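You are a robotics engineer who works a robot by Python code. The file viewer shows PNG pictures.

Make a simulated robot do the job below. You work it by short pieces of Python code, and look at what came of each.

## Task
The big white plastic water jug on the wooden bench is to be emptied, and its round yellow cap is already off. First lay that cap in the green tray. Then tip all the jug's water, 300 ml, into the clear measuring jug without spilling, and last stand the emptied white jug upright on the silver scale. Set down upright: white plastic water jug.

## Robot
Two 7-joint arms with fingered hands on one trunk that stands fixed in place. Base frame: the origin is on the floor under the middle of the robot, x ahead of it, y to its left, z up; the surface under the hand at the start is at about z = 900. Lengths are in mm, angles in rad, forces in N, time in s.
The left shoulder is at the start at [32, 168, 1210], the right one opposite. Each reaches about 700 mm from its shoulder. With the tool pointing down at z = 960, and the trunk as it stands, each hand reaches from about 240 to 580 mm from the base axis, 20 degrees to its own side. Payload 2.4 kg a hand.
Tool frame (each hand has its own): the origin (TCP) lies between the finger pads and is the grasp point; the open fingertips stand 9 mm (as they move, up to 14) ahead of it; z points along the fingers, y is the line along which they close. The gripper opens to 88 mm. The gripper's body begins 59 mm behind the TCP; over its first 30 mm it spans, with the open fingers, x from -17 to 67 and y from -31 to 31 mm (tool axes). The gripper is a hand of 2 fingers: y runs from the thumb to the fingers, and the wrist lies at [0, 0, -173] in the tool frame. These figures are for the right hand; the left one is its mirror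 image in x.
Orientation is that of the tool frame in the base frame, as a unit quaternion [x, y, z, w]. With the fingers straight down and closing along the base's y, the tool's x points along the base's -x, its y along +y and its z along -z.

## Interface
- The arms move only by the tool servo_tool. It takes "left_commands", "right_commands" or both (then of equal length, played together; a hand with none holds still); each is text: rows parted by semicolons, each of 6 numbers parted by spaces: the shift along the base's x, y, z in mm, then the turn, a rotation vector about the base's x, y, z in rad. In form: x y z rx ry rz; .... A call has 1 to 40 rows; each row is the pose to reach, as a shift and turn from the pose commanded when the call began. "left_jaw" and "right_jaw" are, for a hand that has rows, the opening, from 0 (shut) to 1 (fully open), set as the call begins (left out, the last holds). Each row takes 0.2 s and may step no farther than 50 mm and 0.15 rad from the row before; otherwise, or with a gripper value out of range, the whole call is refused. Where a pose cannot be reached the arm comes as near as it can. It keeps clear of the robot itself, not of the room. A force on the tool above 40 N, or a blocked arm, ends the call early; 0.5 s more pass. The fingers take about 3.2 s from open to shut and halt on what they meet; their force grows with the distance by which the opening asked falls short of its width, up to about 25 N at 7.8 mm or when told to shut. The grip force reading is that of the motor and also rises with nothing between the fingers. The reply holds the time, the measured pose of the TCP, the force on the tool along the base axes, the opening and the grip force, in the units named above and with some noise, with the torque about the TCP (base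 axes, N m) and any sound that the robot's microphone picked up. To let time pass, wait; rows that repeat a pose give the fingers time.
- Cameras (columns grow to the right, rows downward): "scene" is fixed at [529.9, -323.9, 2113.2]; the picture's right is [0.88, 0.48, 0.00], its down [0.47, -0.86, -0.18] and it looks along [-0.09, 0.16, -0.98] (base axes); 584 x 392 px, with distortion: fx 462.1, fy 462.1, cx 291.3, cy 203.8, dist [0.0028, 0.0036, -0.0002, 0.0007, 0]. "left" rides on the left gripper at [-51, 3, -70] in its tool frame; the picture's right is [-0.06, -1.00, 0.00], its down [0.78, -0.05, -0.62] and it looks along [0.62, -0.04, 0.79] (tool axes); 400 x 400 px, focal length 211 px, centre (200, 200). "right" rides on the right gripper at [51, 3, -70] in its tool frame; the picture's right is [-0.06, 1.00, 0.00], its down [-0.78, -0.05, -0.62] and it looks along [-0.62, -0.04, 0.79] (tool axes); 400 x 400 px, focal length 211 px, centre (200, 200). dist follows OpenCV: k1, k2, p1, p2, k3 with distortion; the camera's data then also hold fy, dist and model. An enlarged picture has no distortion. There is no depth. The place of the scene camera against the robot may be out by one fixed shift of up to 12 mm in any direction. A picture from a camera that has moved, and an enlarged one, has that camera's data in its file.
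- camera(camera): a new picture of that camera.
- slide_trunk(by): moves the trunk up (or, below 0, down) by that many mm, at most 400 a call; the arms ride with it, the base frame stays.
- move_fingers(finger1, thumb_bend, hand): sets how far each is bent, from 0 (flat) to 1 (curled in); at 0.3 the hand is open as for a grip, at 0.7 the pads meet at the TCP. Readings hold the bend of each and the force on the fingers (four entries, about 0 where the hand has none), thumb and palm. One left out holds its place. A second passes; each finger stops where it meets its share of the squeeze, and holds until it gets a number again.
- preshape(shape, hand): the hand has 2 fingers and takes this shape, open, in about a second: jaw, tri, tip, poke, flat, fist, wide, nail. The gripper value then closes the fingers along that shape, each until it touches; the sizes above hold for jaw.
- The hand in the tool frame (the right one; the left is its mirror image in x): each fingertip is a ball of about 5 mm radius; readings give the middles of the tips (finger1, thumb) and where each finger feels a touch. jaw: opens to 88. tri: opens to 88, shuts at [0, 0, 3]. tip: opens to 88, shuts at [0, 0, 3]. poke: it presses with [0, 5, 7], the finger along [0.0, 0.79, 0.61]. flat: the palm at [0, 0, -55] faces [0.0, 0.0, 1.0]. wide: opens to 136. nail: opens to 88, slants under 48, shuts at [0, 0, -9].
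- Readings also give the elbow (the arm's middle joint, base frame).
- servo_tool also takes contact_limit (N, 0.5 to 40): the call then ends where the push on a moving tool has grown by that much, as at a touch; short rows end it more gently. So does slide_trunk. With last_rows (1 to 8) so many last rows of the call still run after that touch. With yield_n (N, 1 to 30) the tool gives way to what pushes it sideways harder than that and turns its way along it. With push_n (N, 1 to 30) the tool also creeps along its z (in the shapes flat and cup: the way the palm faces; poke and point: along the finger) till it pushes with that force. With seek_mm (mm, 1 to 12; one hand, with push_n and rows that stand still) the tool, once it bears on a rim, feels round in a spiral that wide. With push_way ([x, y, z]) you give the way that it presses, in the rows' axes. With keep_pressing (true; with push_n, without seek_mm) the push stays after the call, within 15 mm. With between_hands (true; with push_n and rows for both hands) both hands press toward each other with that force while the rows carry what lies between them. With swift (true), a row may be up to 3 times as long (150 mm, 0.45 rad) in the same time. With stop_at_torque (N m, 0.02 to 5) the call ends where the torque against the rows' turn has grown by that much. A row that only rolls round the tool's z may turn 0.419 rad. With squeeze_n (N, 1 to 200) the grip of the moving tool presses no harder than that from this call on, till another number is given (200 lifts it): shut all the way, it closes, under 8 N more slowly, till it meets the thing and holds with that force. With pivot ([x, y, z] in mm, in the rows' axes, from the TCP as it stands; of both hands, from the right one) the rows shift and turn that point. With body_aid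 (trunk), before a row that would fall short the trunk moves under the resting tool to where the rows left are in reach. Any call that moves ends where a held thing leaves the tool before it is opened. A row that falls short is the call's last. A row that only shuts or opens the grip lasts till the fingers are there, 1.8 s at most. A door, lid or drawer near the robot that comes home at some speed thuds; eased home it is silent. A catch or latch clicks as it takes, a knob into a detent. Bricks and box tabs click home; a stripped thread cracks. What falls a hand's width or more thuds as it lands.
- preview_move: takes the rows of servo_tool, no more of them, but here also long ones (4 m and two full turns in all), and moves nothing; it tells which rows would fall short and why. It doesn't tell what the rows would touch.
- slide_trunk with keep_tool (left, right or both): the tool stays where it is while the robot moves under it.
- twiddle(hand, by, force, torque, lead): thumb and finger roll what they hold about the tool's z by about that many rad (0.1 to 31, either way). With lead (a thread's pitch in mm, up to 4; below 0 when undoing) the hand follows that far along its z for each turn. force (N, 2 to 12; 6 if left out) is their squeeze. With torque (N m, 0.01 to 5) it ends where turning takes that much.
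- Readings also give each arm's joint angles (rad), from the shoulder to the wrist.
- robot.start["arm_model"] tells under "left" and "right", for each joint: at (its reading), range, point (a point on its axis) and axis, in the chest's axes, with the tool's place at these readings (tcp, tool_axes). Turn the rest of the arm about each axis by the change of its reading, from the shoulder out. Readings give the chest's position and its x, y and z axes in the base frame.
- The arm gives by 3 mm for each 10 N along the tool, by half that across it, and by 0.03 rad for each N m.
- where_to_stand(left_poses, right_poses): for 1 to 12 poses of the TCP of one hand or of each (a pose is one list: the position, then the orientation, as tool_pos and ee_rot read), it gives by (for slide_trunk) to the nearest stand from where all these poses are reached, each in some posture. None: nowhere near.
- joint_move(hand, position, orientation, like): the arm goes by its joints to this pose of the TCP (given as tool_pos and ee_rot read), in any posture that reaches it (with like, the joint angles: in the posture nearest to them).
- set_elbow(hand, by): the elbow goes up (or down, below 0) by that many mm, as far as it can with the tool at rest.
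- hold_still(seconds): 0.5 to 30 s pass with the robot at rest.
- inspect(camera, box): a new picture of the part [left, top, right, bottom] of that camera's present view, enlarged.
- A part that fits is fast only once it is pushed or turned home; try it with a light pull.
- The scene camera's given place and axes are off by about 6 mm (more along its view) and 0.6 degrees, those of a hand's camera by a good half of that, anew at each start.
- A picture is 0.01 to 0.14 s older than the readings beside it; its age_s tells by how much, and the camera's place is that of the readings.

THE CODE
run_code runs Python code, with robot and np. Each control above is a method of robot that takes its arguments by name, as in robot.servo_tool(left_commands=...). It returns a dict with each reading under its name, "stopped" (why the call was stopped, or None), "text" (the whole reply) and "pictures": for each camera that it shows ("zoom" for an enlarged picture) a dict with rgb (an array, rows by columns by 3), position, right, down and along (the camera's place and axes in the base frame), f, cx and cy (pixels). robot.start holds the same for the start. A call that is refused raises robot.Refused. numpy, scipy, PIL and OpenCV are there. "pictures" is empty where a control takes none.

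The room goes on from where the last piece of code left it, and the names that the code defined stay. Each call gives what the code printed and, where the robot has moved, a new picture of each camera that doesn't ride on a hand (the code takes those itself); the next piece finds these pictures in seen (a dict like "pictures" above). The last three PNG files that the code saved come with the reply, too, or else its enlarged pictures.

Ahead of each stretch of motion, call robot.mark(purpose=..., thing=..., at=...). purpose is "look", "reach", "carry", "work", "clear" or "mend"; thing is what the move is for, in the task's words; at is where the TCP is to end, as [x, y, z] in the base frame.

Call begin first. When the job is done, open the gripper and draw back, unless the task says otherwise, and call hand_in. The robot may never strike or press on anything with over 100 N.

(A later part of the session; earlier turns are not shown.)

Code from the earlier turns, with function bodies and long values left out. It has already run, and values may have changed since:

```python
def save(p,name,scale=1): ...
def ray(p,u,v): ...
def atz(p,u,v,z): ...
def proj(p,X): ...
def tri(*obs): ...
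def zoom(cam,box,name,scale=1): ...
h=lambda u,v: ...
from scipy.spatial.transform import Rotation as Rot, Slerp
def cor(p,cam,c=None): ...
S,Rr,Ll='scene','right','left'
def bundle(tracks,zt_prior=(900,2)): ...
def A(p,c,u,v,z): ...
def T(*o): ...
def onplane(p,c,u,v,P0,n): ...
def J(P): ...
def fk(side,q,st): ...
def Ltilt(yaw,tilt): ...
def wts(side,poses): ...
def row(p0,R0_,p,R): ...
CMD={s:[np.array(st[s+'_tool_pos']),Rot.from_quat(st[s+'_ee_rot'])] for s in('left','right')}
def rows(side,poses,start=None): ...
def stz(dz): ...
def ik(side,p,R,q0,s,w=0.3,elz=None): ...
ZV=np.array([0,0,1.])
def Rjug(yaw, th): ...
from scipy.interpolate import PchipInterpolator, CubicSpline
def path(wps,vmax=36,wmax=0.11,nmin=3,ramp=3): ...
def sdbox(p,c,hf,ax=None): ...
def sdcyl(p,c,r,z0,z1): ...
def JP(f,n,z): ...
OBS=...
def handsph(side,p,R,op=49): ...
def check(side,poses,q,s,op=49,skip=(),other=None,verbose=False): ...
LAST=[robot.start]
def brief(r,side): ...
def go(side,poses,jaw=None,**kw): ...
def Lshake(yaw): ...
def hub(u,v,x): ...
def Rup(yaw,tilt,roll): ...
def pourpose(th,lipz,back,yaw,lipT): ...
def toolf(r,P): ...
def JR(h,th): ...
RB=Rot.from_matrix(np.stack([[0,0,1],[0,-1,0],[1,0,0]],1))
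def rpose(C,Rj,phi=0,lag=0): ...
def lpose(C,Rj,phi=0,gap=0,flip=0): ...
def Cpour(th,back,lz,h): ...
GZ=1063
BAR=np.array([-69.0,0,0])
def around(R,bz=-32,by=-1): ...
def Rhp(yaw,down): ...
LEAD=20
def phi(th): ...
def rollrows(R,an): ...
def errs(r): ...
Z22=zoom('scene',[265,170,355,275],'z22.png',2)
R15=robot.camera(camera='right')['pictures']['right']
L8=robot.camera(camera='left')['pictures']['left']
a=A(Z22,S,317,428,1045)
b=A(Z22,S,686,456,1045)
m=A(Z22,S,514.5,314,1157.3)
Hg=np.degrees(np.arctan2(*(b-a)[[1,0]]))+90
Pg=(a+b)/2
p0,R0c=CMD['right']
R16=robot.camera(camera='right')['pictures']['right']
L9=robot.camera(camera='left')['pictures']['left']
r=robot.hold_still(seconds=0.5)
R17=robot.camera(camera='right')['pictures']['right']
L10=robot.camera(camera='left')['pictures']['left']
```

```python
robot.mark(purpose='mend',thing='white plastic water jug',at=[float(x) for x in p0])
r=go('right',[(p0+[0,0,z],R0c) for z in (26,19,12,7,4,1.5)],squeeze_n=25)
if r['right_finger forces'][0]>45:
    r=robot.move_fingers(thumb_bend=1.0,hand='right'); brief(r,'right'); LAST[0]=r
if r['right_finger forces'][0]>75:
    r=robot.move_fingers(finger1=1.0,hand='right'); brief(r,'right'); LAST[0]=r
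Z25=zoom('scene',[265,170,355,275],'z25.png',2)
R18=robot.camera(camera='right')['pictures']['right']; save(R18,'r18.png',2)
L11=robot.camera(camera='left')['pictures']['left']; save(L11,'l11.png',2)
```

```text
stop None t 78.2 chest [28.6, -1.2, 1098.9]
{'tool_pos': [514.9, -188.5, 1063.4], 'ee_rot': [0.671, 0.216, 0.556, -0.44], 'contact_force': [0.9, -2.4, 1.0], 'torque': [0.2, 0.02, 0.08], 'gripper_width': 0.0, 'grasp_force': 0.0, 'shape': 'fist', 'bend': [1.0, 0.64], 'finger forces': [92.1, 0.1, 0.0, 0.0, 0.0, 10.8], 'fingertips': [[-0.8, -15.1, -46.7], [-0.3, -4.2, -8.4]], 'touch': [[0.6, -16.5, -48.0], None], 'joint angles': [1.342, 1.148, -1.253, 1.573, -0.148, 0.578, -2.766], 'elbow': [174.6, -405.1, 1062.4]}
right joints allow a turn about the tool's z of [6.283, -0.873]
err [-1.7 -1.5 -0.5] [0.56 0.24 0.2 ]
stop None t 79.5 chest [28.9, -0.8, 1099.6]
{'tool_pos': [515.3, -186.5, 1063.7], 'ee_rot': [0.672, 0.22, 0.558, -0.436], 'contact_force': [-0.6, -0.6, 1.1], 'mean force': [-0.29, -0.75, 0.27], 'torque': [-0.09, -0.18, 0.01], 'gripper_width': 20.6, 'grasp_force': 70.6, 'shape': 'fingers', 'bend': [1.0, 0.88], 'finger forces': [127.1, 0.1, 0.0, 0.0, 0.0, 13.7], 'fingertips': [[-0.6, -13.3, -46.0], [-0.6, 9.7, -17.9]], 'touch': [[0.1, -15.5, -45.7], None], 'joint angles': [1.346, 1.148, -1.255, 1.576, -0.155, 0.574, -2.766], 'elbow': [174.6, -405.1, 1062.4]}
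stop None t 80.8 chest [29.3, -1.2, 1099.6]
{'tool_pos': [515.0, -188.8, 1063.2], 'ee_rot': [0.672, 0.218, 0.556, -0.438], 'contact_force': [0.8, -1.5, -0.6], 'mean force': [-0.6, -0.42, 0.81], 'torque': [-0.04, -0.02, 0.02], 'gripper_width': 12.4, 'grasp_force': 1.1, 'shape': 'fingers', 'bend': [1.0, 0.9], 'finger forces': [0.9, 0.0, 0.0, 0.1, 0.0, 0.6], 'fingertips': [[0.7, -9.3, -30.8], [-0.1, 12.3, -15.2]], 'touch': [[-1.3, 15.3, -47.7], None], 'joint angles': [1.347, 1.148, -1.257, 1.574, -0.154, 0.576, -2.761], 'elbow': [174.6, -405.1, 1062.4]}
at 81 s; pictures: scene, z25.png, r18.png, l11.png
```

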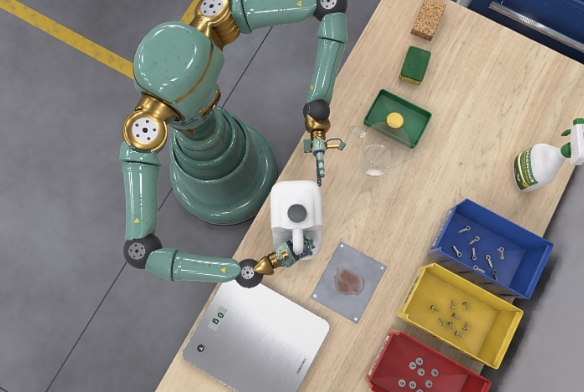

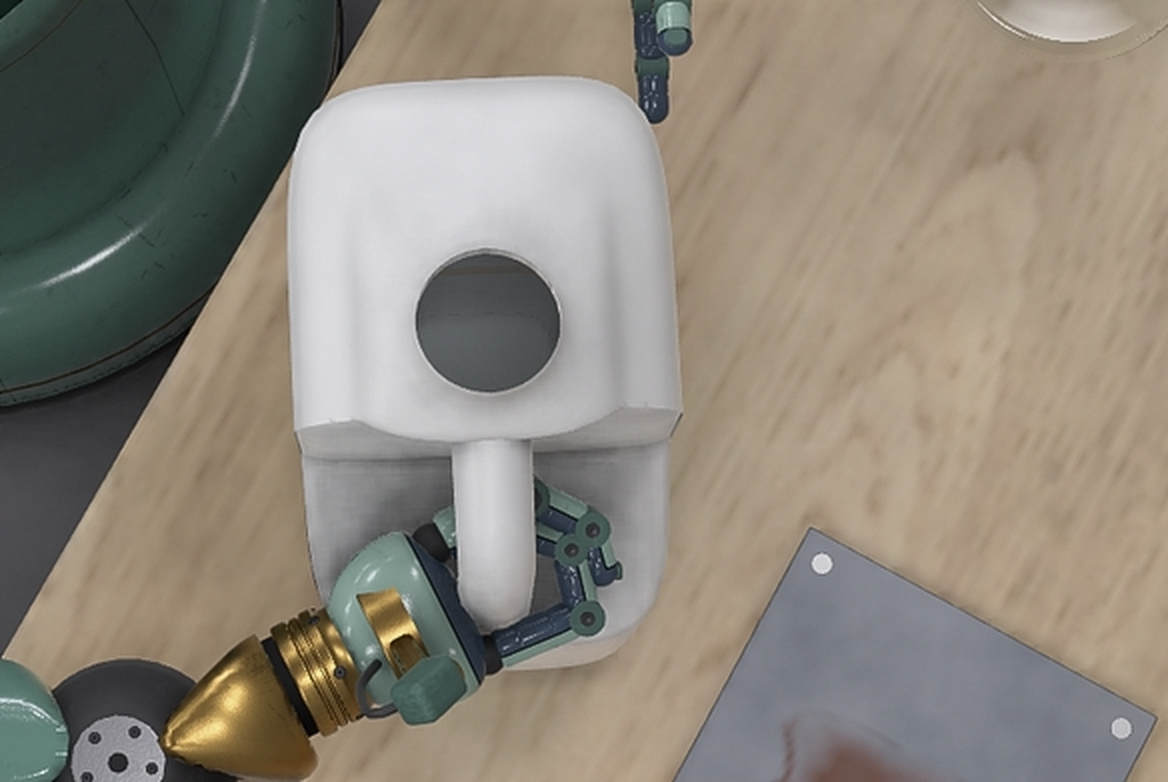

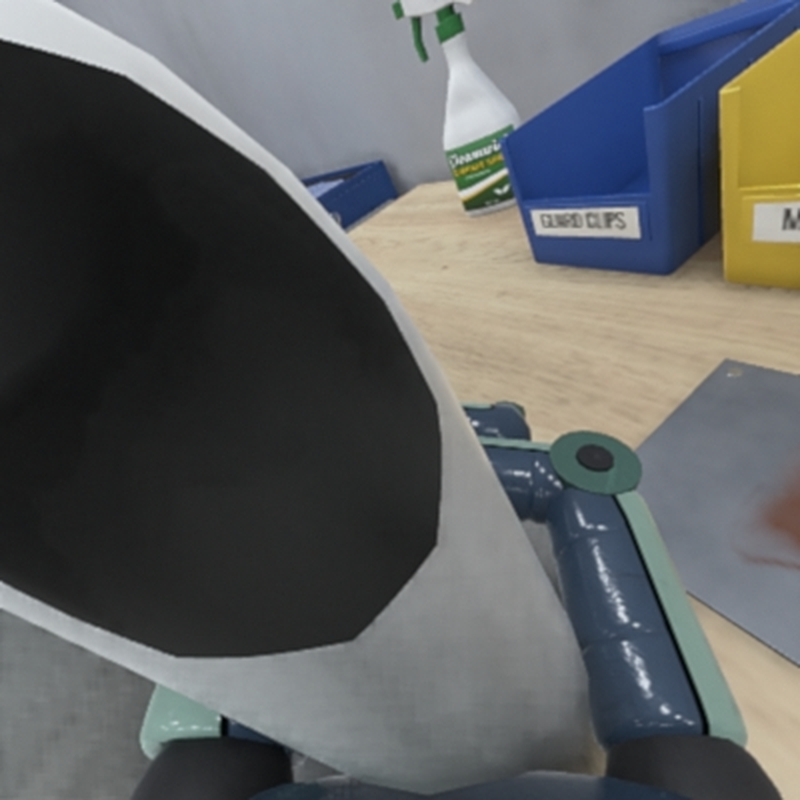

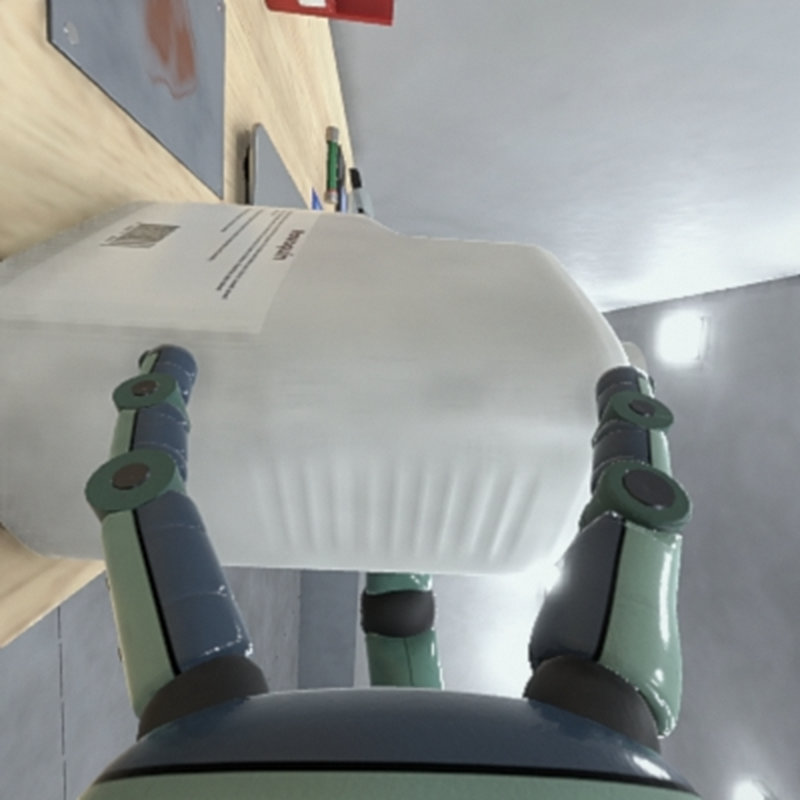

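```python
a=A(Z25,S,302,458,1045);b=A(Z25,S,668,444,1045);m=A(Z25,S,488,320.5,1157.3)
H0=np.degrees(np.arctan2(*(b-a)[[1,0]]))+90; P0=(a+b)/2
F=np.array([np.cos(np.radians(H0)),np.sin(np.radians(H0)),0]); N=np.array([-F[1],F[0],0]); JAX=np.stack([F,N,ZV],1)
print(H0,P0,J(m),np.linalg.norm(a-b))
C0=JP(20.5,0,GZ); barW=C0+JR(H0,0).apply(BAR); print('bar in tool',toolf(r,barW),barW)
print('front',J(A(Z25,S,470,79,1095)))
BT=toolf(r,barW)
def rpose(C,Rj,phi=0,lag=0,gap=0,pitch=0):
    R=Rj*Rot.from_euler('z',-phi,degrees=True)*Rot.from_euler('y',-pitch,degrees=True)*RB*Rot.from_euler('z',-lag,degrees=True)
    return C+Rj.apply(BAR-[gap,0,0])-R.apply(BT),R
HP=97
def phR(th): return np.interp(th,[0,10,40,90,120,165],[30,24,14,0,-5,-14])
def phL(th): return np.interp(th,[0,10,40,90,120,165],[2,4,4,0,-4,-12])
keys=[(C0,JR(H0,0),0),(C0+[-8,12,50],JR(H0-8,8),8),(np.array([410,-70,1135]),JR(HP+3,40),40)]+[(*Cpour(th,b,lz,HP),th) for th,b,lz in [(70,28,1140),(90,24,1103),(106,22,1085),(120,20,1073),(135,18,1070),(150,16,1070),(165,16,1070)]]
seqR=[rpose(C,Rj,phi=phR(th),lag=-LEAD) for C,Rj,th in keys]
seqL=[lpose(C,Rj,phi=phL(th),flip=180) for C,Rj,th in keys]
CMD['right'][0]=np.array(r['right_tool_pos'])
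swing=[rpose(C0,JR(H0,0),phi=p,lag=-LEAD,gap=g) for p,g in zip((H0-56)+(30-(H0-56))*np.array([0.04,0.13,0.27,0.43,0.59,0.75,0.88,0.96,1]),[1,2,2.5,2.5,2.5,2.5,2.5,2,1.5])]
Lc=lpose(C0,JR(H0,0),phi=2,gap=4,flip=180)
lp=path([tuple(CMD['left']),lpose(C0+8*N*-1,JR(H0,0),phi=2,gap=18,flip=180),Lc],vmax=9,ramp=2,nmin=9); print(len(lp),J(CMD['left'][0]))
pv=robot.preview_move(right_commands=rows('right',swing+seqR),left_commands=rows('left',lp[-9:]+seqL)); print(pv['text'])
check('right',swing+seqR,r['right_joint angles'],r,op=15,skip=('jug',),verbose=True)
check('left',lp+seqL,r['left_joint angles'],r,skip=('jug',),verbose=True)
```

```text
121.35496519008555 [ 465.2  -190.79 1045.  ] [  22.93   -0.15 1157.3 ] 116.13324119683645
bar in tool [  1.19   3.54 -49.74] [ 490.44 -232.21 1063.  ]
front [ 109.18    0.9  1095.  ]
11 [ 125.36  -63.87 1040.58]
every row is in reach
left fingertips at the last pose, as now bent (base frame): [[501.0, 184.0, 1241.0], [527.0, 187.0, 1145.0]]
right fingertips at the last pose, as now bent (base frame): [[557.0, 49.0, 1168.0], [537.0, 67.0, 1171.0]]
0 [ 514.6  -189.14 1063.09] [ 1.35  1.13 -1.26  1.53 -0.16  0.62 -2.77] 0.0 [ 179.43 -401.93 1062.75]
1 [ 512.64 -188.75 1063.09] [ 1.36  1.11 -1.26  1.49 -0.16  0.71 -2.77] 0.0 [ 183.84 -399.31 1062.46]
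2 [ 508.93 -187.52 1063.09] [ 1.37  1.08 -1.26  1.41 -0.16  0.84 -2.77] 0.0 [ 191.18 -394.69 1062.09]
3 [ 504.23 -186.06 1063.09] [ 1.39  1.04 -1.27  1.33 -0.16  0.98 -2.77] 0.0 [ 200.38 -388.46 1061.82]
4 [ 499.41 -185.06 1063.09] [ 1.4   1.   -1.27  1.24 -0.17  1.12 -2.77] 0.0 [ 210.5  -380.99 1061.82]
5 [ 494.51 -184.55 1063.09] [ 1.42  0.95 -1.28  1.14 -0.17  1.27 -2.77] 0.0 [ 221.41 -372.13 1062.17]
6 [ 490.51 -184.48 1063.09] [ 1.44  0.9  -1.29  1.06 -0.18  1.39 -2.77] 0.0 [ 230.81 -363.75 1062.78]
7 [ 487.8  -184.18 1063.09] [ 1.45  0.87 -1.29  1.01 -0.18  1.46 -2.77] 0.0 [ 236.54 -358.24 1063.28]
8 [ 486.31 -183.86 1063.09] [ 1.45  0.86 -1.29  0.98 -0.18  1.49 -2.77] 0.0 [ 239.33 -355.45 1063.55]
9 [ 485.53 -182.58 1063.09] [ 1.45  0.86 -1.29  0.99 -0.18  1.48 -2.77] 0.0 [ 238.55 -356.23 1063.38]
10 [ 471.61 -174.87 1110.61] [ 1.57  0.97 -1.32  1.22 -0.21  1.33 -2.5 ] 0.0 [ 219.48 -376.66 1088.14]
11 [ 419.84  -88.41 1129.67] [ 1.77  1.04 -1.49  1.69 -0.24  0.95 -1.8 ] 0.0 [ 205.27 -387.24 1115.93]
12 [ 431.99   66.48 1126.45] [ 1.8   0.59 -1.61  1.56 -0.08  0.7  -1.4 ] 0.0 [ 283.71 -295.17 1129.43]
13 [ 437.08   66.98 1127.74] [ 1.77  0.56 -1.62  1.5   0.07  0.76 -1.2 ] 0.0 [ 287.77 -289.   1121.75]
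14 [ 450.11   68.35 1136.97] [ 1.79  0.53 -1.65  1.43  0.17  0.79 -0.99] 0.0 [ 291.23 -280.7  1126.48]
15 [ 468.06   70.26 1145.27] [ 1.82  0.48 -1.68  1.34  0.25  0.81 -0.79] 0.0 [ 295.23 -269.91 1131.84]
16 [ 492.74   72.8  1158.98] [ 1.85  0.42 -1.73  1.21  0.33  0.83 -0.55] 0.0 [ 299.55 -254.66 1140.98]
17 [ 521.33   75.68 1168.67] [ 1.89  0.35 -1.79  1.06  0.4   0.85 -0.28] 0.0 [ 303.93 -234.27 1150.15]
18 [ 549.76   78.41 1170.49] [ 1.92  0.25 -1.87  0.88  0.43  0.87  0.01] 0.0 [ 307.79 -209.63 1156.01]
{'mj': (55.4, 15, 8), 'table': (123.8, 6, 16), 'scale': (105.0, 9, 16), 'bins': (216.9, 18, 8), 'sponges': (299.6, 12, 0), 'traywall': (210.3, 12, 0)}
0 [ 451.68  -50.54 1040.33] [ 1.92  0.64 -2.1   2.   -0.91 -0.51 -0.57] 0.0 [ 273.46  308.96 1141.78]
1 [ 446.    -50.85 1039.82] [ 1.93  0.64 -2.11  2.03 -0.88 -0.53 -0.6 ] 0.0 [ 272.85  309.25 1143.96]
2 [ 437.54  -51.92 1039.05] [ 1.94  0.63 -2.13  2.07 -0.84 -0.57 -0.63] 0.0 [ 272.38  308.98 1147.  ]
3 [ 429.22  -53.82 1038.3 ] [ 1.96  0.63 -2.15  2.1  -0.8  -0.61 -0.67] 0.0 [ 272.53  307.76 1149.79]
4 [ 421.19  -56.68 1037.57] [ 1.97  0.62 -2.16  2.14 -0.76 -0.65 -0.7 ] 0.0 [ 273.39  305.38 1152.31]
5 [ 413.71  -60.77 1036.89] [ 1.98  0.6  -2.17  2.17 -0.73 -0.68 -0.73] 0.0 [ 275.12  301.57 1154.57]
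6 [ 407.41  -66.49 1036.31] [ 1.98  0.58 -2.18  2.19 -0.69 -0.72 -0.76] 0.0 [ 277.86  295.88 1156.52]
7 [ 404.09  -74.25 1036.  ] [ 1.98  0.54 -2.17  2.19 -0.66 -0.75 -0.78] 0.0 [ 281.66  288.03 1157.97]
8 [ 404.11  -82.81 1036.  ] [ 1.98  0.51 -2.17  2.18 -0.64 -0.77 -0.79] 0.0 [ 285.63  279.45 1158.8 ]
9 [ 404.32  -88.51 1036.  ] [ 1.98  0.49 -2.16  2.17 -0.62 -0.78 -0.79] 0.0 [ 288.1   273.73 1159.25]
10 [ 404.5   -91.36 1036.  ] [ 1.98  0.48 -2.16  2.16 -0.62 -0.78 -0.79] 0.0 [ 289.29  270.87 1159.43]
11 [ 406.58  -94.78 1036.  ] [ 1.97  0.46 -2.15  2.14 -0.61 -0.78 -0.79] 0.0 [ 290.73  267.47 1159.29]
12 [ 406.45  -78.39 1086.29] [ 2.03  0.63 -2.02  2.15 -0.64 -0.47 -0.61] 0.0 [ 268.47  305.83 1169.1 ]
13 [ 376.78   17.55 1114.45] [ 1.77  1.08 -1.59  2.16 -0.2   0.27 -0.59] 0.0 [ 196.3   393.22 1112.55]
14 [ 392.77  173.63 1118.33] [ 1.78  1.34 -1.61  1.78 -0.03  1.01 -0.26] 0.0 [ 132.5   424.93 1106.98]
15 [ 396.63  174.11 1124.  ] [ 1.82  1.33 -1.65  1.75  0.01  1.03  0.06] 0.0 [ 137.1   423.22 1109.66]
16 [ 409.    175.63 1138.51] [ 1.86  1.29 -1.68  1.69  0.06  1.03  0.33] 0.0 [ 146.39  419.42 1114.54]
17 [ 427.05  177.84 1151.66] [ 1.9   1.23 -1.71  1.61  0.1   1.04  0.57] 0.0 [ 158.46  413.77 1120.64]
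18 [ 452.35  180.93 1170.38] [ 1.95  1.16 -1.75  1.5   0.15  1.03  0.85] 0.0 [ 173.73  405.04 1130.42]
19 [ 482.41  184.6  1185.31] [ 2.    1.07 -1.8   1.36  0.17  1.03  1.12] 0.0 [ 191.5   392.51 1142.45]
20 [ 513.35  188.38 1192.44] [ 2.04  0.97 -1.86  1.2   0.19  1.04  1.39] 0.0 [ 209.96  376.52 1154.45]
{'mj': (30.4, 0, 8), 'table': (79.4, 7, 2), 'scale': (242.9, 11, 0), 'bins': (266.6, 20, 1), 'sponges': (146.3, 14, 8), 'traywall': (137.8, 14, 8)}
at 81 s; pictures: scene
```

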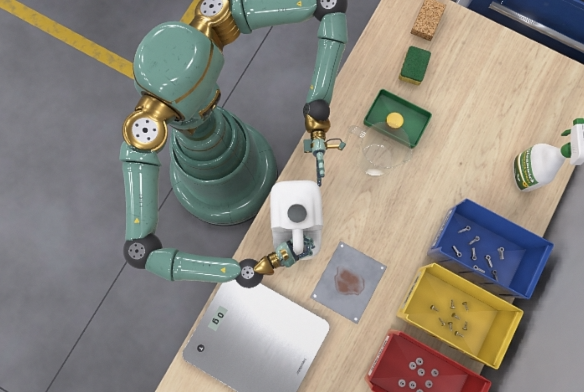

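```python
def go2(PR,PL,**kw):
    r=robot.servo_tool(right_commands=rows('right',PR),left_commands=rows('left',PL),**kw); LAST[0]=r
    for s,P in(('right',PR),('left',PL)):
        CMD[s]=[np.array(P[-1][0],float),P[-1][1]] if r['stopped'] is None else [np.array(r[s+'_tool_pos']),Rot.from_quat(r[s+'_ee_rot'])]
    print(r['text'])
    for s,P in(('right',PR),('left',PL)): print(s,'err',np.array(r[s+'_tool_pos'])-P[-1][0],np.degrees((Rot.from_quat(r[s+'_ee_rot'])*P[-1][1].inv()).as_rotvec()))
    return r
lp=path([tuple(CMD['left']),lpose(C0-12*N,JR(H0,0),phi=2,gap=15,flip=180),lpose(C0,JR(H0,0),phi=2,gap=6,flip=180)],vmax=11,ramp=2,nmin=9); print(len(lp))
robot.mark(purpose='reach',thing='white plastic water jug',at=[float(x) for x in seqR[0][0]])
r=go2(swing,lp)
Z26=zoom('scene',[260,165,355,275],'z26.png',2)
R19=robot.camera(camera='right')['pictures']['right']; save(R19,'r19.png',2)
L12=robot.camera(camera='left')['pictures']['left']; save(L12,'l12.png',2)
```

```text
9
clock: 82.1
left_tool_pos: [423.2, -62.4, 1034.9]
left_ee_rot: [-0.2, 0.681, -0.675, 0.203]
left_contact_force: [-0.4, -0.1, 1.4]
left_torque: [-0.01, 0.02, 0.04]
left_gripper_width: 87.8
left_grasp_force: 0.0
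left_shape: jaw
left_bend: [0.3, 0.27]
left_finger forces: [0.1, 0.0, 0.0, 0.0, 0.0, 0.0]
left_fingertips: [[0.0, 49.1, 3.0], [0.6, -51.1, 3.3]]
left_joint angles: [1.967, 0.597, -2.159, 2.138, -0.735, -0.66, -0.731]
left_elbow: [275.0, 302.1, 1151.7]
right_tool_pos: [502.5, -183.6, 1063.2]
right_ee_rot: [0.63, 0.321, 0.481, -0.518]
right_contact_force: [0.5, 0.7, -0.7]
right_torque: [0.0, 0.0, 0.0]
right_gripper_width: 12.5
right_grasp_force: 0.0
right_shape: fingers
right_bend: [1.0, 0.86]
right_finger forces: [0.1, 0.0, 0.1, 0.0, 0.0, 0.0]
right_fingertips: [[0.6, -10.9, -30.2], [0.2, 10.2, -13.8]]
right_joint angles: [1.386, 1.026, -1.251, 1.306, -0.18, 1.042, -2.752]
right_elbow: [201.9, -385.7, 1060.6]
left joints allow a turn about the tool's z of: [2.618, -6.283]
right joints allow a turn about the tool's z of: [6.283, -0.524]
trunk travel left (down, up): [-329.0, 521.0]
chest position: [29.5, -2.0, 1100.6]
chest axes: [[0.9948, 0.0001, -0.1015], [0.0, 1.0, 0.0009], [0.1015, -0.0009, 0.9948]]
stopped in row 5 (right hand): the held thing left the tool; the commanded pose is now the measured one
right err [16.19  0.26  0.11] [  0.     0.12 -17.23]
left err [19.74 27.25 -1.1 ] [ 0.54 -0.09 -0.25]
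at 82 s; pictures: scene, z26.png, r19.png, l12.png
```

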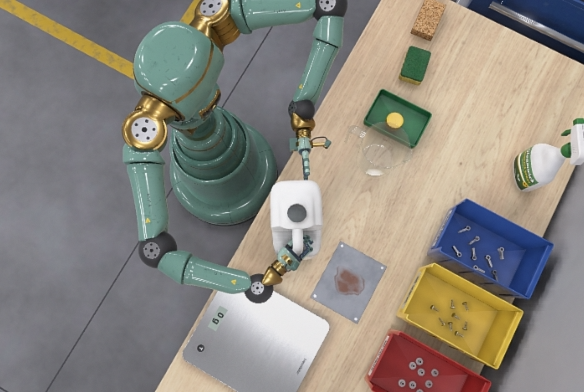

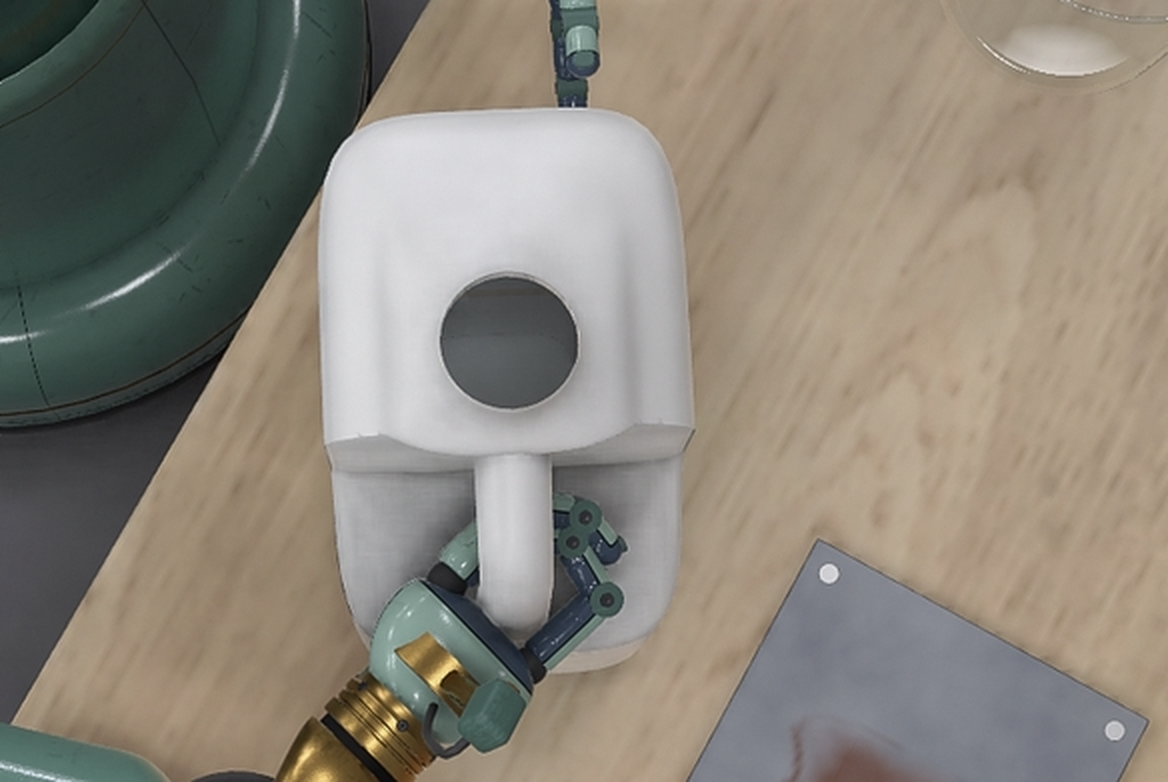

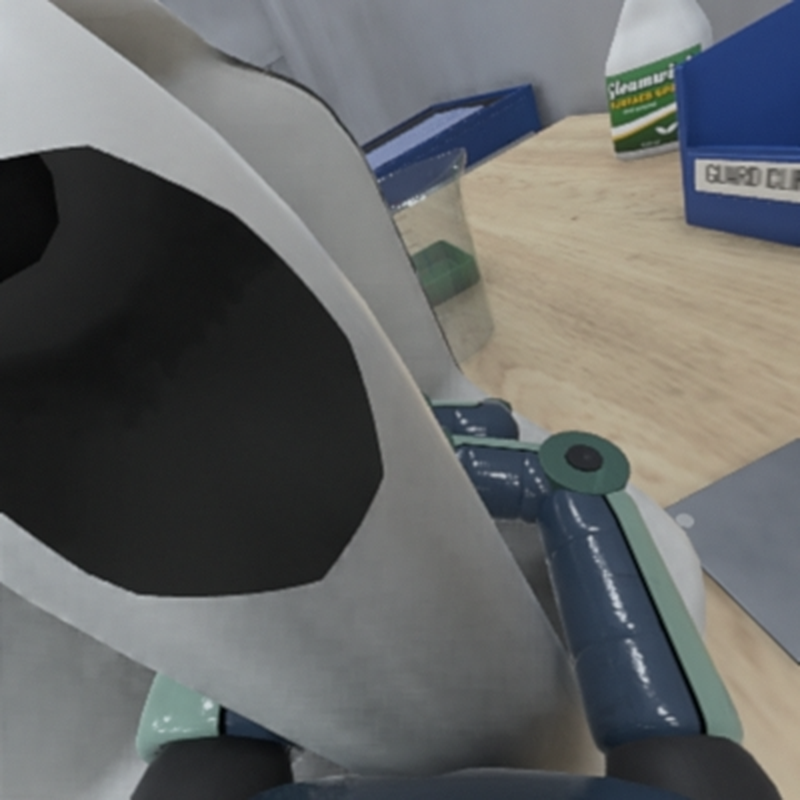

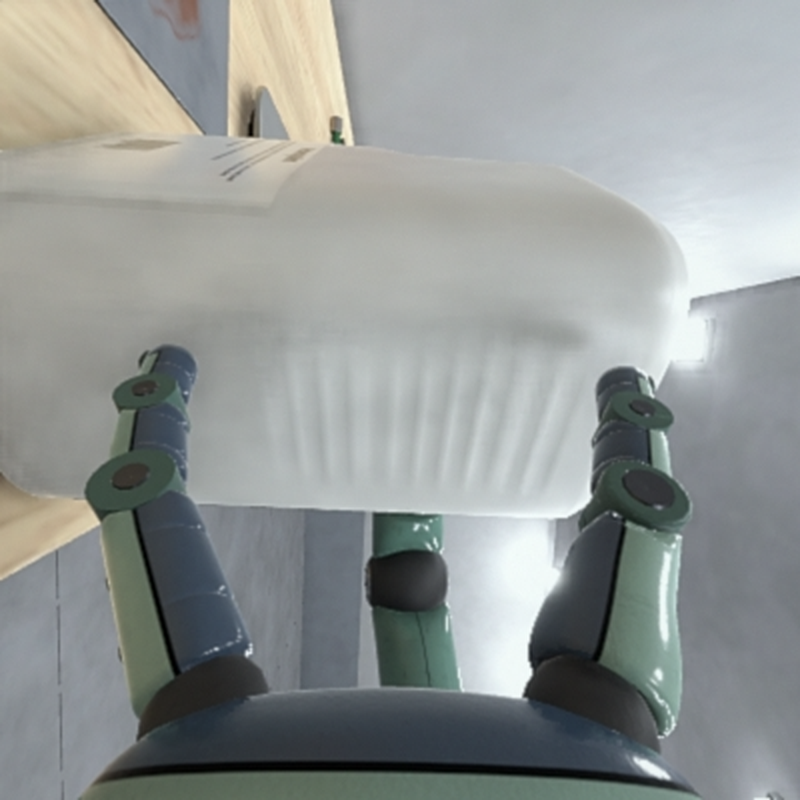

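```python
sw2=[rpose(C0,JR(H0,0),phi=p,lag=-LEAD,gap=g) for p,g in zip([45,41.5,37.5,34,31.3,30],[2,2.5,2.5,2.5,2,1.5])]
lp=path([tuple(CMD['left']),lpose(C0,JR(H0,0),phi=2,gap=5,flip=180)],vmax=9,ramp=2,nmin=6); print(len(lp))
r=go2(sw2,lp)
Z26=zoom('scene',[260,165,355,275],'z26.png',2)
R19=robot.camera(camera='right')['pictures']['right']; save(R19,'r19.png',2)
L12=robot.camera(camera='left')['pictures']['left']; save(L12,'l12.png',2)
```

```text
6
clock: 84.5
left_tool_pos: [403.5, -89.3, 1037.2]
left_ee_rot: [0.202, -0.677, 0.677, -0.206]
left_contact_force: [0.2, 0.5, 0.7]
left_torque: [0.03, 0.03, -0.01]
left_gripper_width: 87.8
left_grasp_force: 0.2
left_shape: jaw
left_bend: [0.3, 0.27]
left_finger forces: [0.1, 0.0, 0.1, 0.0, 0.0, 0.0]
left_fingertips: [[0.0, 49.1, 3.0], [0.6, -51.1, 3.3]]
left_joint angles: [1.979, 0.492, -2.152, 2.185, -0.604, -0.787, -0.82]
left_elbow: [284.7, 274.9, 1160.0]
right_tool_pos: [486.1, -183.1, 1062.9]
right_ee_rot: [-0.575, -0.411, -0.399, 0.584]
right_contact_force: [-0.2, 0.2, 0.1]
right_torque: [0.01, 0.01, 0.02]
right_gripper_width: 12.7
right_grasp_force: 0.5
right_shape: fingers
right_bend: [1.0, 0.8]
right_finger forces: [1.0, 0.1, 0.0, 0.0, 0.0, 0.1]
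right_fingertips: [[-0.3, -15.3, -29.9], [-0.3, 6.4, -10.9]]
right_touch: [[-1.7, 13.7, -46.2], -]
right_joint angles: [1.435, 0.874, -1.251, 1.025, -0.204, 1.473, -2.754]
right_elbow: [234.0, -360.2, 1061.8]
left joints allow a turn about the tool's z of: [2.618, -6.283]
right joints allow a turn about the tool's z of: [6.109, -0.349]
trunk travel left (down, up): [-329.0, 521.0]
chest position: [29.7, -2.2, 1100.6]
chest axes: [[0.9948, 0.0001, -0.1017], [0.0, 1.0, 0.001], [0.1017, -0.001, 0.9948]]
right err [-0.21  0.76 -0.19] [ 0.04  0.1  -0.14]
left err [-0.48  1.21  1.2 ] [ 0.09 -0.31  0.18]
at 85 s; pictures: scene, z26.png, r19.png, l12.png
```

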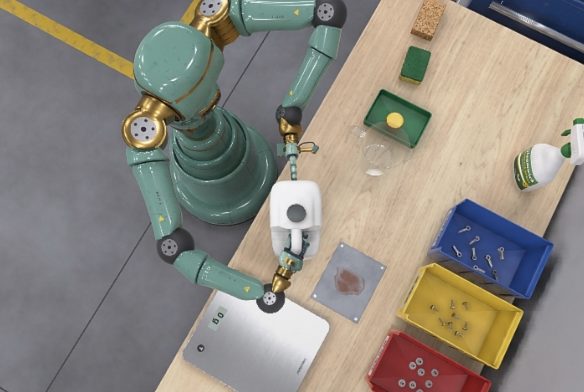

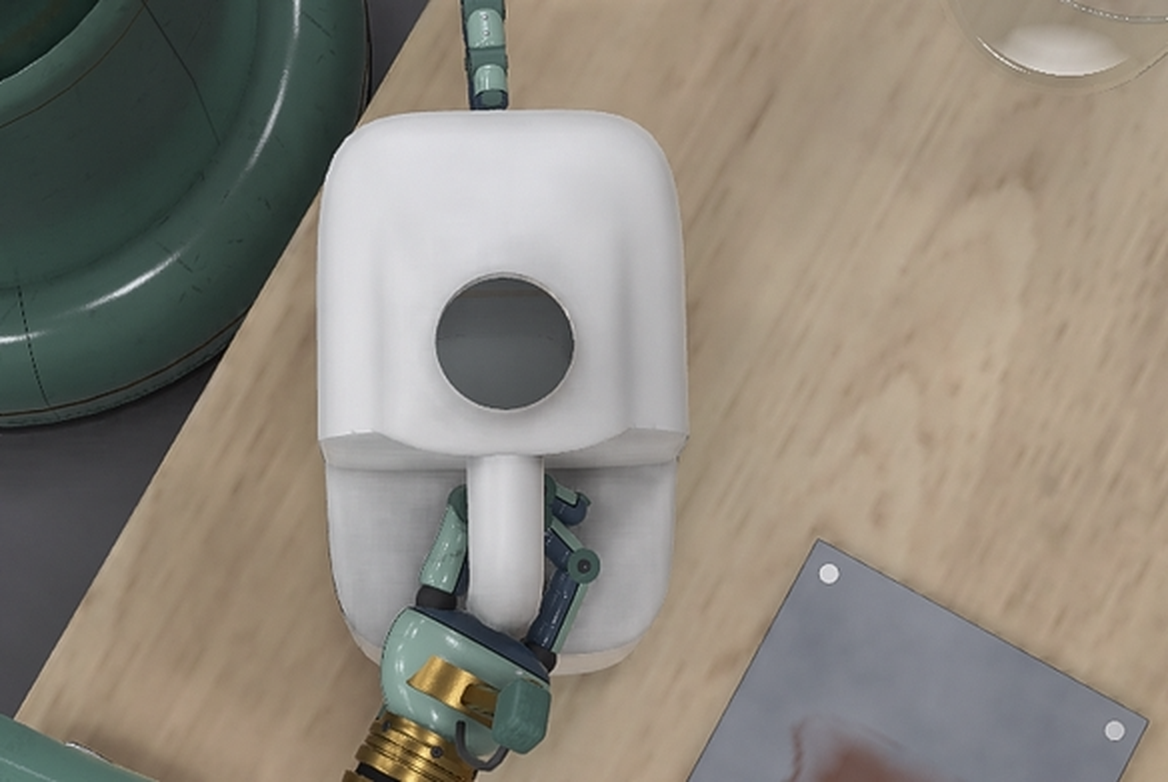

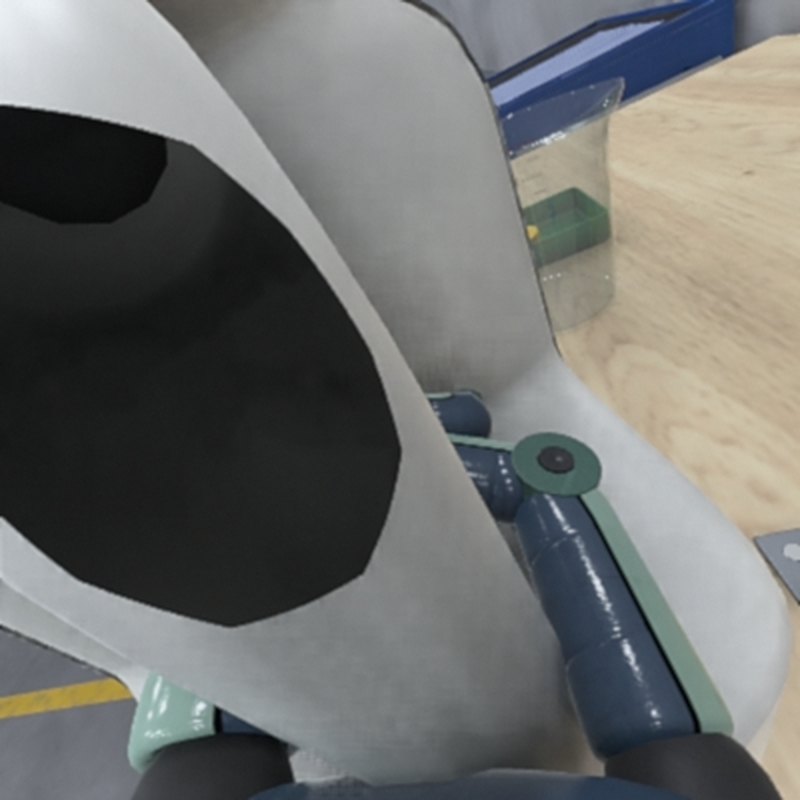

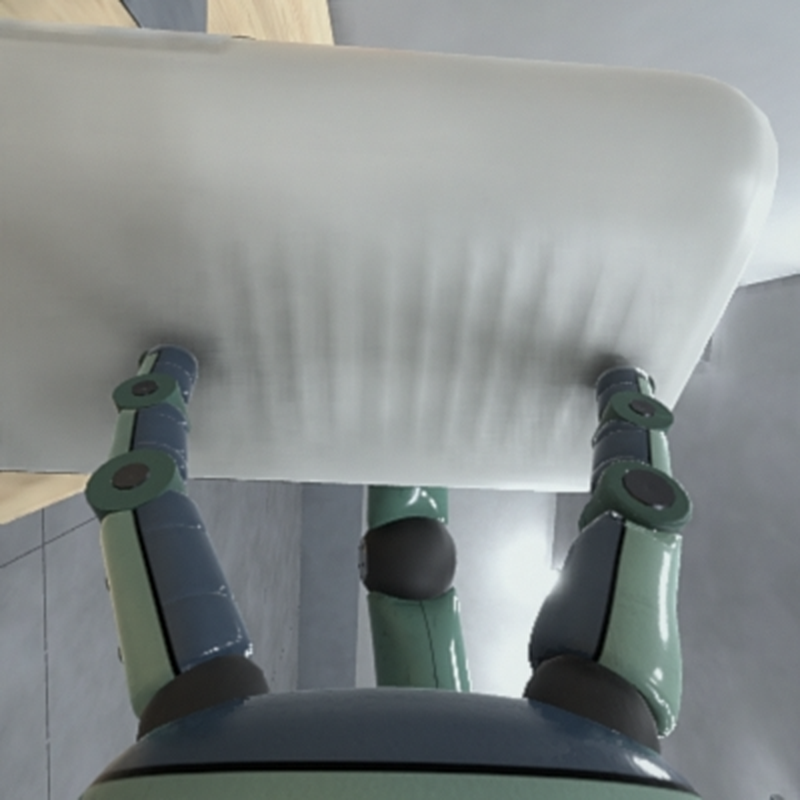

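```python
robot.mark(purpose='reach',thing='white plastic water jug',at=[float(x) for x in seqR[0][0]])
piv=[float(x) for x in C0-np.array(r['right_tool_pos'])]
rpre=r
r=go2([tuple(CMD['right'])]*8,[tuple(CMD['left'])]*8,push_n=25,between_hands=True,pivot=piv)
Z27=zoom('scene',[260,165,355,275],'z27.png',2)
R20=robot.camera(camera='right')['pictures']['right']; save(R20,'r20.png',2)
L13=robot.camera(camera='left')['pictures']['left']; save(L13,'l13.png',2)
```

```text
clock: 86.6
left_tool_pos: [406.6, -93.7, 1040.2]
left_ee_rot: [-0.204, 0.679, -0.676, 0.201]
left_contact_force: [-14.2, 22.9, 0.7]
left_mean force: [-11.28, 17.75, 1.18]
left_torque: [0.16, 0.04, -0.03]
left_gripper_width: 87.9
left_grasp_force: 0.0
left_shape: jaw
left_bend: [0.25, 0.27]
left_finger forces: [14.6, 0.0, 0.1, 0.1, 12.2, 0.0]
left_fingertips: [[-0.5, 52.9, 2.2], [0.5, -52.0, 1.8]]
left_touch: [[1.3, 56.5, 5.0], [1.9, -53.3, 6.2]]
left_joint angles: [1.981, 0.483, -2.142, 2.162, -0.593, -0.764, -0.813]
left_elbow: [288.5, 273.3, 1161.9]
right_tool_pos: [480.9, -181.7, 1063.1]
right_ee_rot: [-0.576, -0.413, -0.399, 0.582]
right_contact_force: [15.8, -21.4, 3.0]
right_mean force: [11.44, -17.61, 3.54]
right_torque: [-0.18, -0.05, 0.35]
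right_gripper_width: 12.0
right_grasp_force: 24.8
right_shape: fingers
right_bend: [1.0, 0.8]
right_finger forces: [3.6, 0.0, 0.1, 0.0, 38.8, 6.6]
right_fingertips: [[-0.1, -14.0, -29.8], [0.3, 8.3, -14.0]]
right_touch: [[-2.1, 15.2, -49.3], [-0.7, -9.1, -12.5]]
right_joint angles: [1.419, 0.906, -1.244, 1.082, -0.206, 1.443, -2.754]
right_elbow: [228.5, -364.9, 1061.5]
left joints allow a turn about the tool's z of: [2.618, -6.283]
right joints allow a turn about the tool's z of: [6.109, -0.349]
trunk travel left (down, up): [-329.0, 521.0]
chest position: [29.3, -2.0, 1100.6]
chest axes: [[0.9949, 0.0001, -0.1013], [0.0, 1.0, 0.0008], [0.1013, -0.0008, 0.9949]]
right err [-5.41  2.16  0.01] [-0.25 -0.08 -0.15]
left err [ 2.62 -3.19  4.2 ] [ 0.16  0.3  -0.07]
at 87 s; pictures: scene, z27.png, r20.png, l13.png
```

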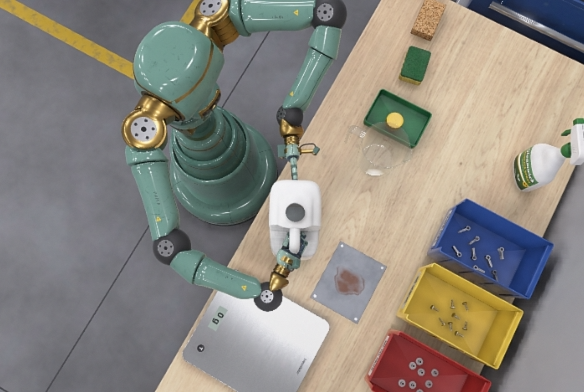

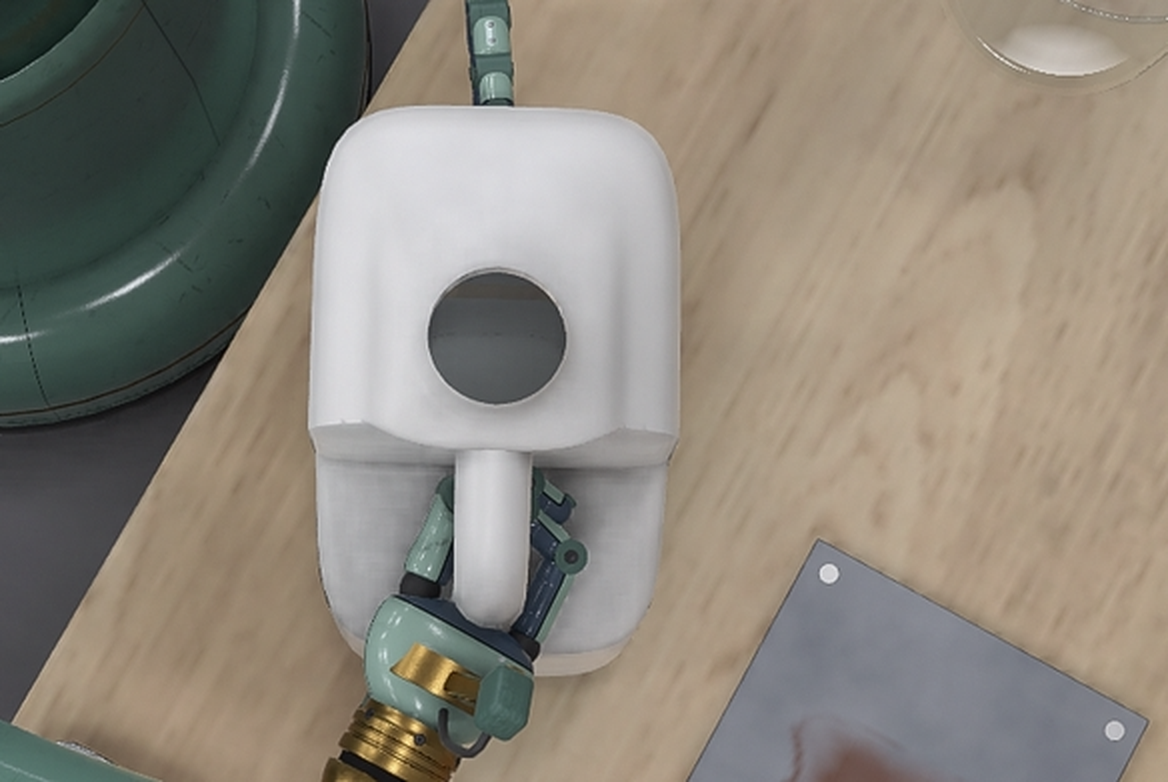

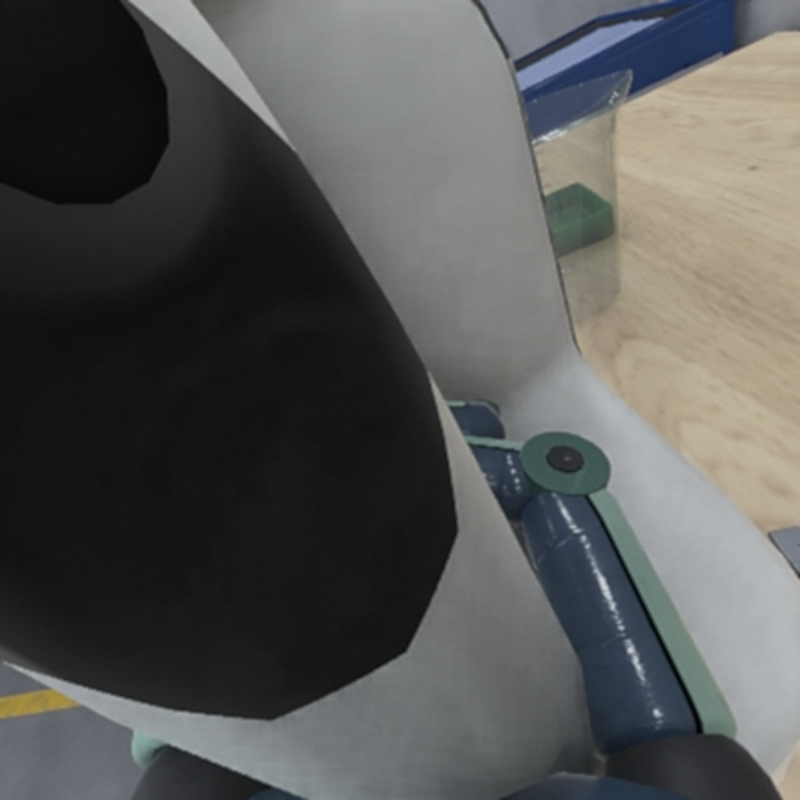

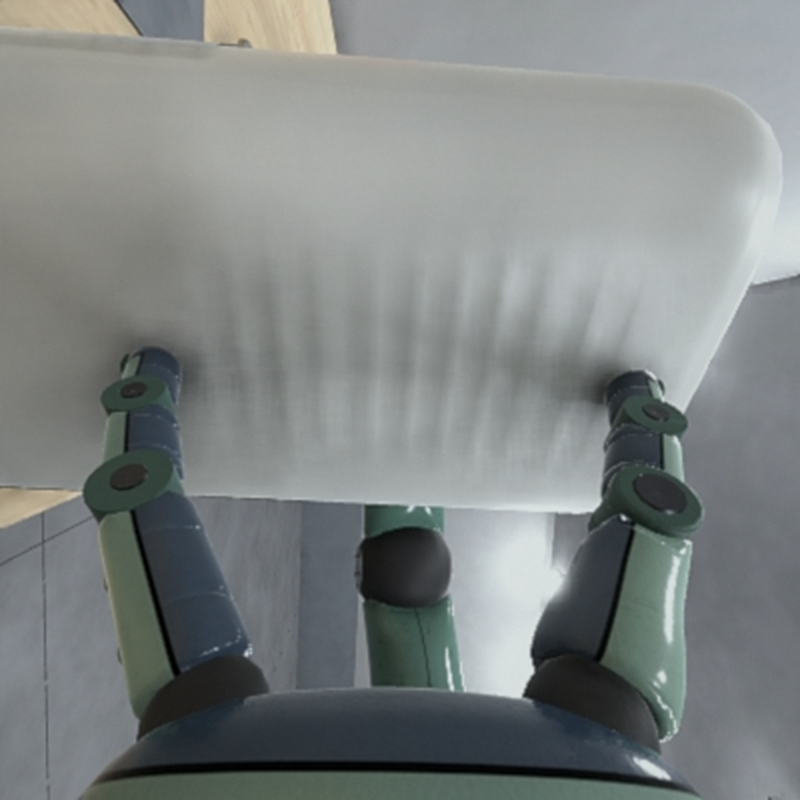

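```python
a=A(Z27,S,317,455,1045);b=A(Z27,S,668,463,1045);m=A(Z27,S,497,336.5,1157.3)
H0=np.degrees(np.arctan2(*(b-a)[[1,0]]))+90; P0=(a+b)/2
F=np.array([np.cos(np.radians(H0)),np.sin(np.radians(H0)),0]); N=np.array([-F[1],F[0],0])
print(H0,P0,J(m),np.linalg.norm(a-b))
C0=JP(21.5,0,GZ); Rj0=JR(H0,0); LIP=np.array([0,-21,1157.3-GZ])
REL={s:(Rj0.inv().apply(np.array(r[s+'_tool_pos'])-C0),Rj0.inv()*Rot.from_quat(r[s+'_ee_rot'])) for s in('left','right')}
HIN={'left':REL['left'][0]+REL['left'][1].apply([0,0,2]),'right':np.array([-69.,0,0])}
print(REL['left'][0],REL['right'][0])
def hands(C,Rj,dl=0,dr=0):
    o={}
    for s,d in(('left',dl),('right',dr)):
        Q=Rot.from_euler('z',d,degrees=True); p=HIN[s]+Q.apply(REL[s][0]-HIN[s])
        o[s]=(C+Rj.apply(p),Rj*Q*REL[s][1])
    return o
SH={s:fk(s,r[s+'_joint angles'],r)[2][1] for s in REL}
for hp,dl,dr in [(76,-25,0),(80,-22,0),(80,-25,8),(84,-20,14)]:
    print(hp,dl,dr,[(th,[round(float(np.linalg.norm(p+R.apply([0,0,-173])-SH[s]))) for s,(p,R) in hands(*Cpour(th,bk,1070,hp),dl,dr).items()]) for th,bk in[(135,20),(150,22),(165,26),(178,30)]])
```

```text
117.83499374104059 [ 459.73 -191.05 1045.  ] [  22.07    0.24 1157.3 ] 116.67211549553417
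[ 89.39   1.53 -22.8 ] [-23.12 -23.08   0.1 ]
76 -25 0 [(135, [492, 453]), (150, [506, 479]), (165, [525, 501]), (178, [543, 516])]
80 -22 0 [(135, [479, 464]), (150, [496, 490]), (165, [516, 513]), (178, [535, 529])]
80 -25 8 [(135, [472, 449]), (150, [488, 474]), (165, [507, 496]), (178, [526, 512])]
84 -20 14 [(135, [464, 449]), (150, [483, 474]), (165, [504, 495]), (178, [524, 512])]
at 87 s; pictures: none, as the robot has not moved
```

```python
HP=80
def rr(hx,hy,rad,z,n=6,x0=0):
    o=[]
    for sx,sy,a0 in[(1,1,0),(-1,1,90),(-1,-1,180),(1,-1,270)]:
        for t in np.radians(a0+np.linspace(0,90,n)): o.append([x0+sx*(hx-rad)+rad*np.cos(t),sy*(hy-rad)+rad*np.sin(t),z-GZ])
    o=np.array(o); o2=np.roll(o,-1,0)
    return np.concatenate([np.linspace(p,q,max(1,int(np.linalg.norm(p-q)/10)),endpoint=False) for p,q in zip(o,o2)])
RINGS=[rr(84,58.5,27,z) for z in np.linspace(902,1025,8)]+[rr(52.5,58.5,15,z,x0=31.5) for z in (1045,1065,1085,1100)]+[rr(49,52,20,1113,x0=27),rr(40,41,25,1126,x0=15),rr(28,28,28,1139),rr(21.5,21.5,21.5,1146),rr(21.5,21.5,21.5,1157.3)]
CLOUD=np.concatenate(RINGS)
def jugpath(K,n,ramp=4):
    # K rows: x y z heading tilt dl dr
    K=np.array(K,float); d=np.maximum(np.linalg.norm(np.diff(K[:,:3],axis=0),axis=1)/4.5,np.linalg.norm(np.diff(K[:,3:5],axis=0),axis=1)); s=np.r_[0,np.cumsum(d+1e-3)]
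    k=np.arange(n); v=np.minimum(1,np.minimum(k+1,n-k)/(ramp+1)); return PchipInterpolator(s,K)(np.cumsum(v)/v.sum()*s[-1])
def kp(th,back,lz,dl,h=None,dr=0): h=HP if h is None else h; return np.r_[Cpour(th,back,lz,h)[0],h,th,dl,dr]
STATE=[np.r_[C0,H0,0,0,0]]
def hk(k): return hands(k[:3],JR(k[3],k[4]),k[5],k[6])
def carryrows(ks):
    k0=STATE[0]; h0=hk(k0); out={}
    for s in h0:
        loc=h0[s][1].inv().apply(k0[:3]-h0[s][0]); L=[]
        for k in ks:
            p,R=hk(k)[s]; L.append(' '.join('%.4f'%x for x in np.r_[p+R.apply(loc)-k0[:3],(R*h0[s][1].inv()).as_rotvec()]))
        out[s+'_commands']='; '.join(L)
    out['pivot']=[float(x) for x in k0[:3]-h0['right'][0]]
    return out
def pvw(ks):
    h0=hk(STATE[0]); return robot.preview_move(**{s+'_commands':rows(s,[hk(k)[s] for k in ks],start=h0[s]) for s in h0})['text']
def jclear(ks): return [(round(k[4]),)+tuple(round(float(OBS[o](k[:3]+JR(k[3],k[4]).apply(CLOUD)).min())) for o in('mj','table')) for k in ks]
K1=[STATE[0],np.r_[C0+[-6,10,42],H0-3,4,0,0],[420,-70,1140,100,28,-2,0],[414,85,1140,83,56,-5,0],kp(74,28,1134,-7)]
ks1=jugpath(K1,32); print(K1[-1]); print(jclear(ks1))
KP=[kp(74,28,1134,-7),kp(90,24,1103,-9),kp(106,22,1085,-12),kp(120,21,1073,-15),kp(135,20,1069,-18),kp(150,21,1068,-22),kp(160,24,1068,-24)]
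print(jclear(KP))
print(pvw(list(ks1)+KP[1:]))
for s in('left','right'): print(check(s,[hk(k)[s] for k in list(ks1[::3])+KP],r[s+'_joint angles'],r,op=52 if s=='left' else 15,skip=('jug',)))
```

```text
[ 429.46  122.61 1128.19   80.     74.     -7.      0.  ]
[(0, 138, 5), (1, 138, 11), (1, 138, 20), (2, 137, 31), (4, 136, 40), (6, 134, 45), (8, 130, 50), (11, 126, 54), (14, 120, 57), (17, 114, 61), (20, 108, 64), (23, 102, 67), (26, 93, 69), (29, 83, 70), (31, 71, 72), (34, 59, 73), (37, 47, 75), (39, 36, 78), (42, 29, 80), (44, 27, 83), (47, 27, 86), (49, 27, 90), (52, 29, 95), (55, 32, 100), (58, 34, 106), (61, 33, 112), (64, 31, 117), (67, 29, 122), (70, 27, 126), (72, 26, 129), (73, 25, 131), (74, 25, 132)]
[(74, 25, 132), (90, 18, 165), (106, 17, 164), (120, 20, 168), (135, 21, 168), (150, 20, 167), (160, 20, 167)]
every row is in reach
left fingertips at the last pose, as now bent (base frame): [[513.0, 192.0, 1236.0], [548.0, 186.0, 1137.0]]
right fingertips at the last pose, as now bent (base frame): [[509.0, 71.0, 1158.0], [483.0, 81.0, 1156.0]]
{'mj': (35.6, 5, 8), 'table': (84.0, 0, 2), 'scale': (245.7, 0, 0), 'bins': (251.3, 17, 1), 'sponges': (116.3, 12, 8), 'traywall': (121.8, 12, 8)}
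[ 1.87  0.77 -1.71  0.76  0.2   1.45  1.33]
{'mj': (36.6, 12, 0), 'table': (125.3, 0, 16), 'scale': (106.7, 0, 16), 'bins': (232.3, 17, 12), 'sponges': (264.6, 12, 0), 'traywall': (176.9, 12, 0)}
[ 1.97  0.14 -1.96  0.72  0.3   1.31  0.08]
at 87 s; pictures: scene
```

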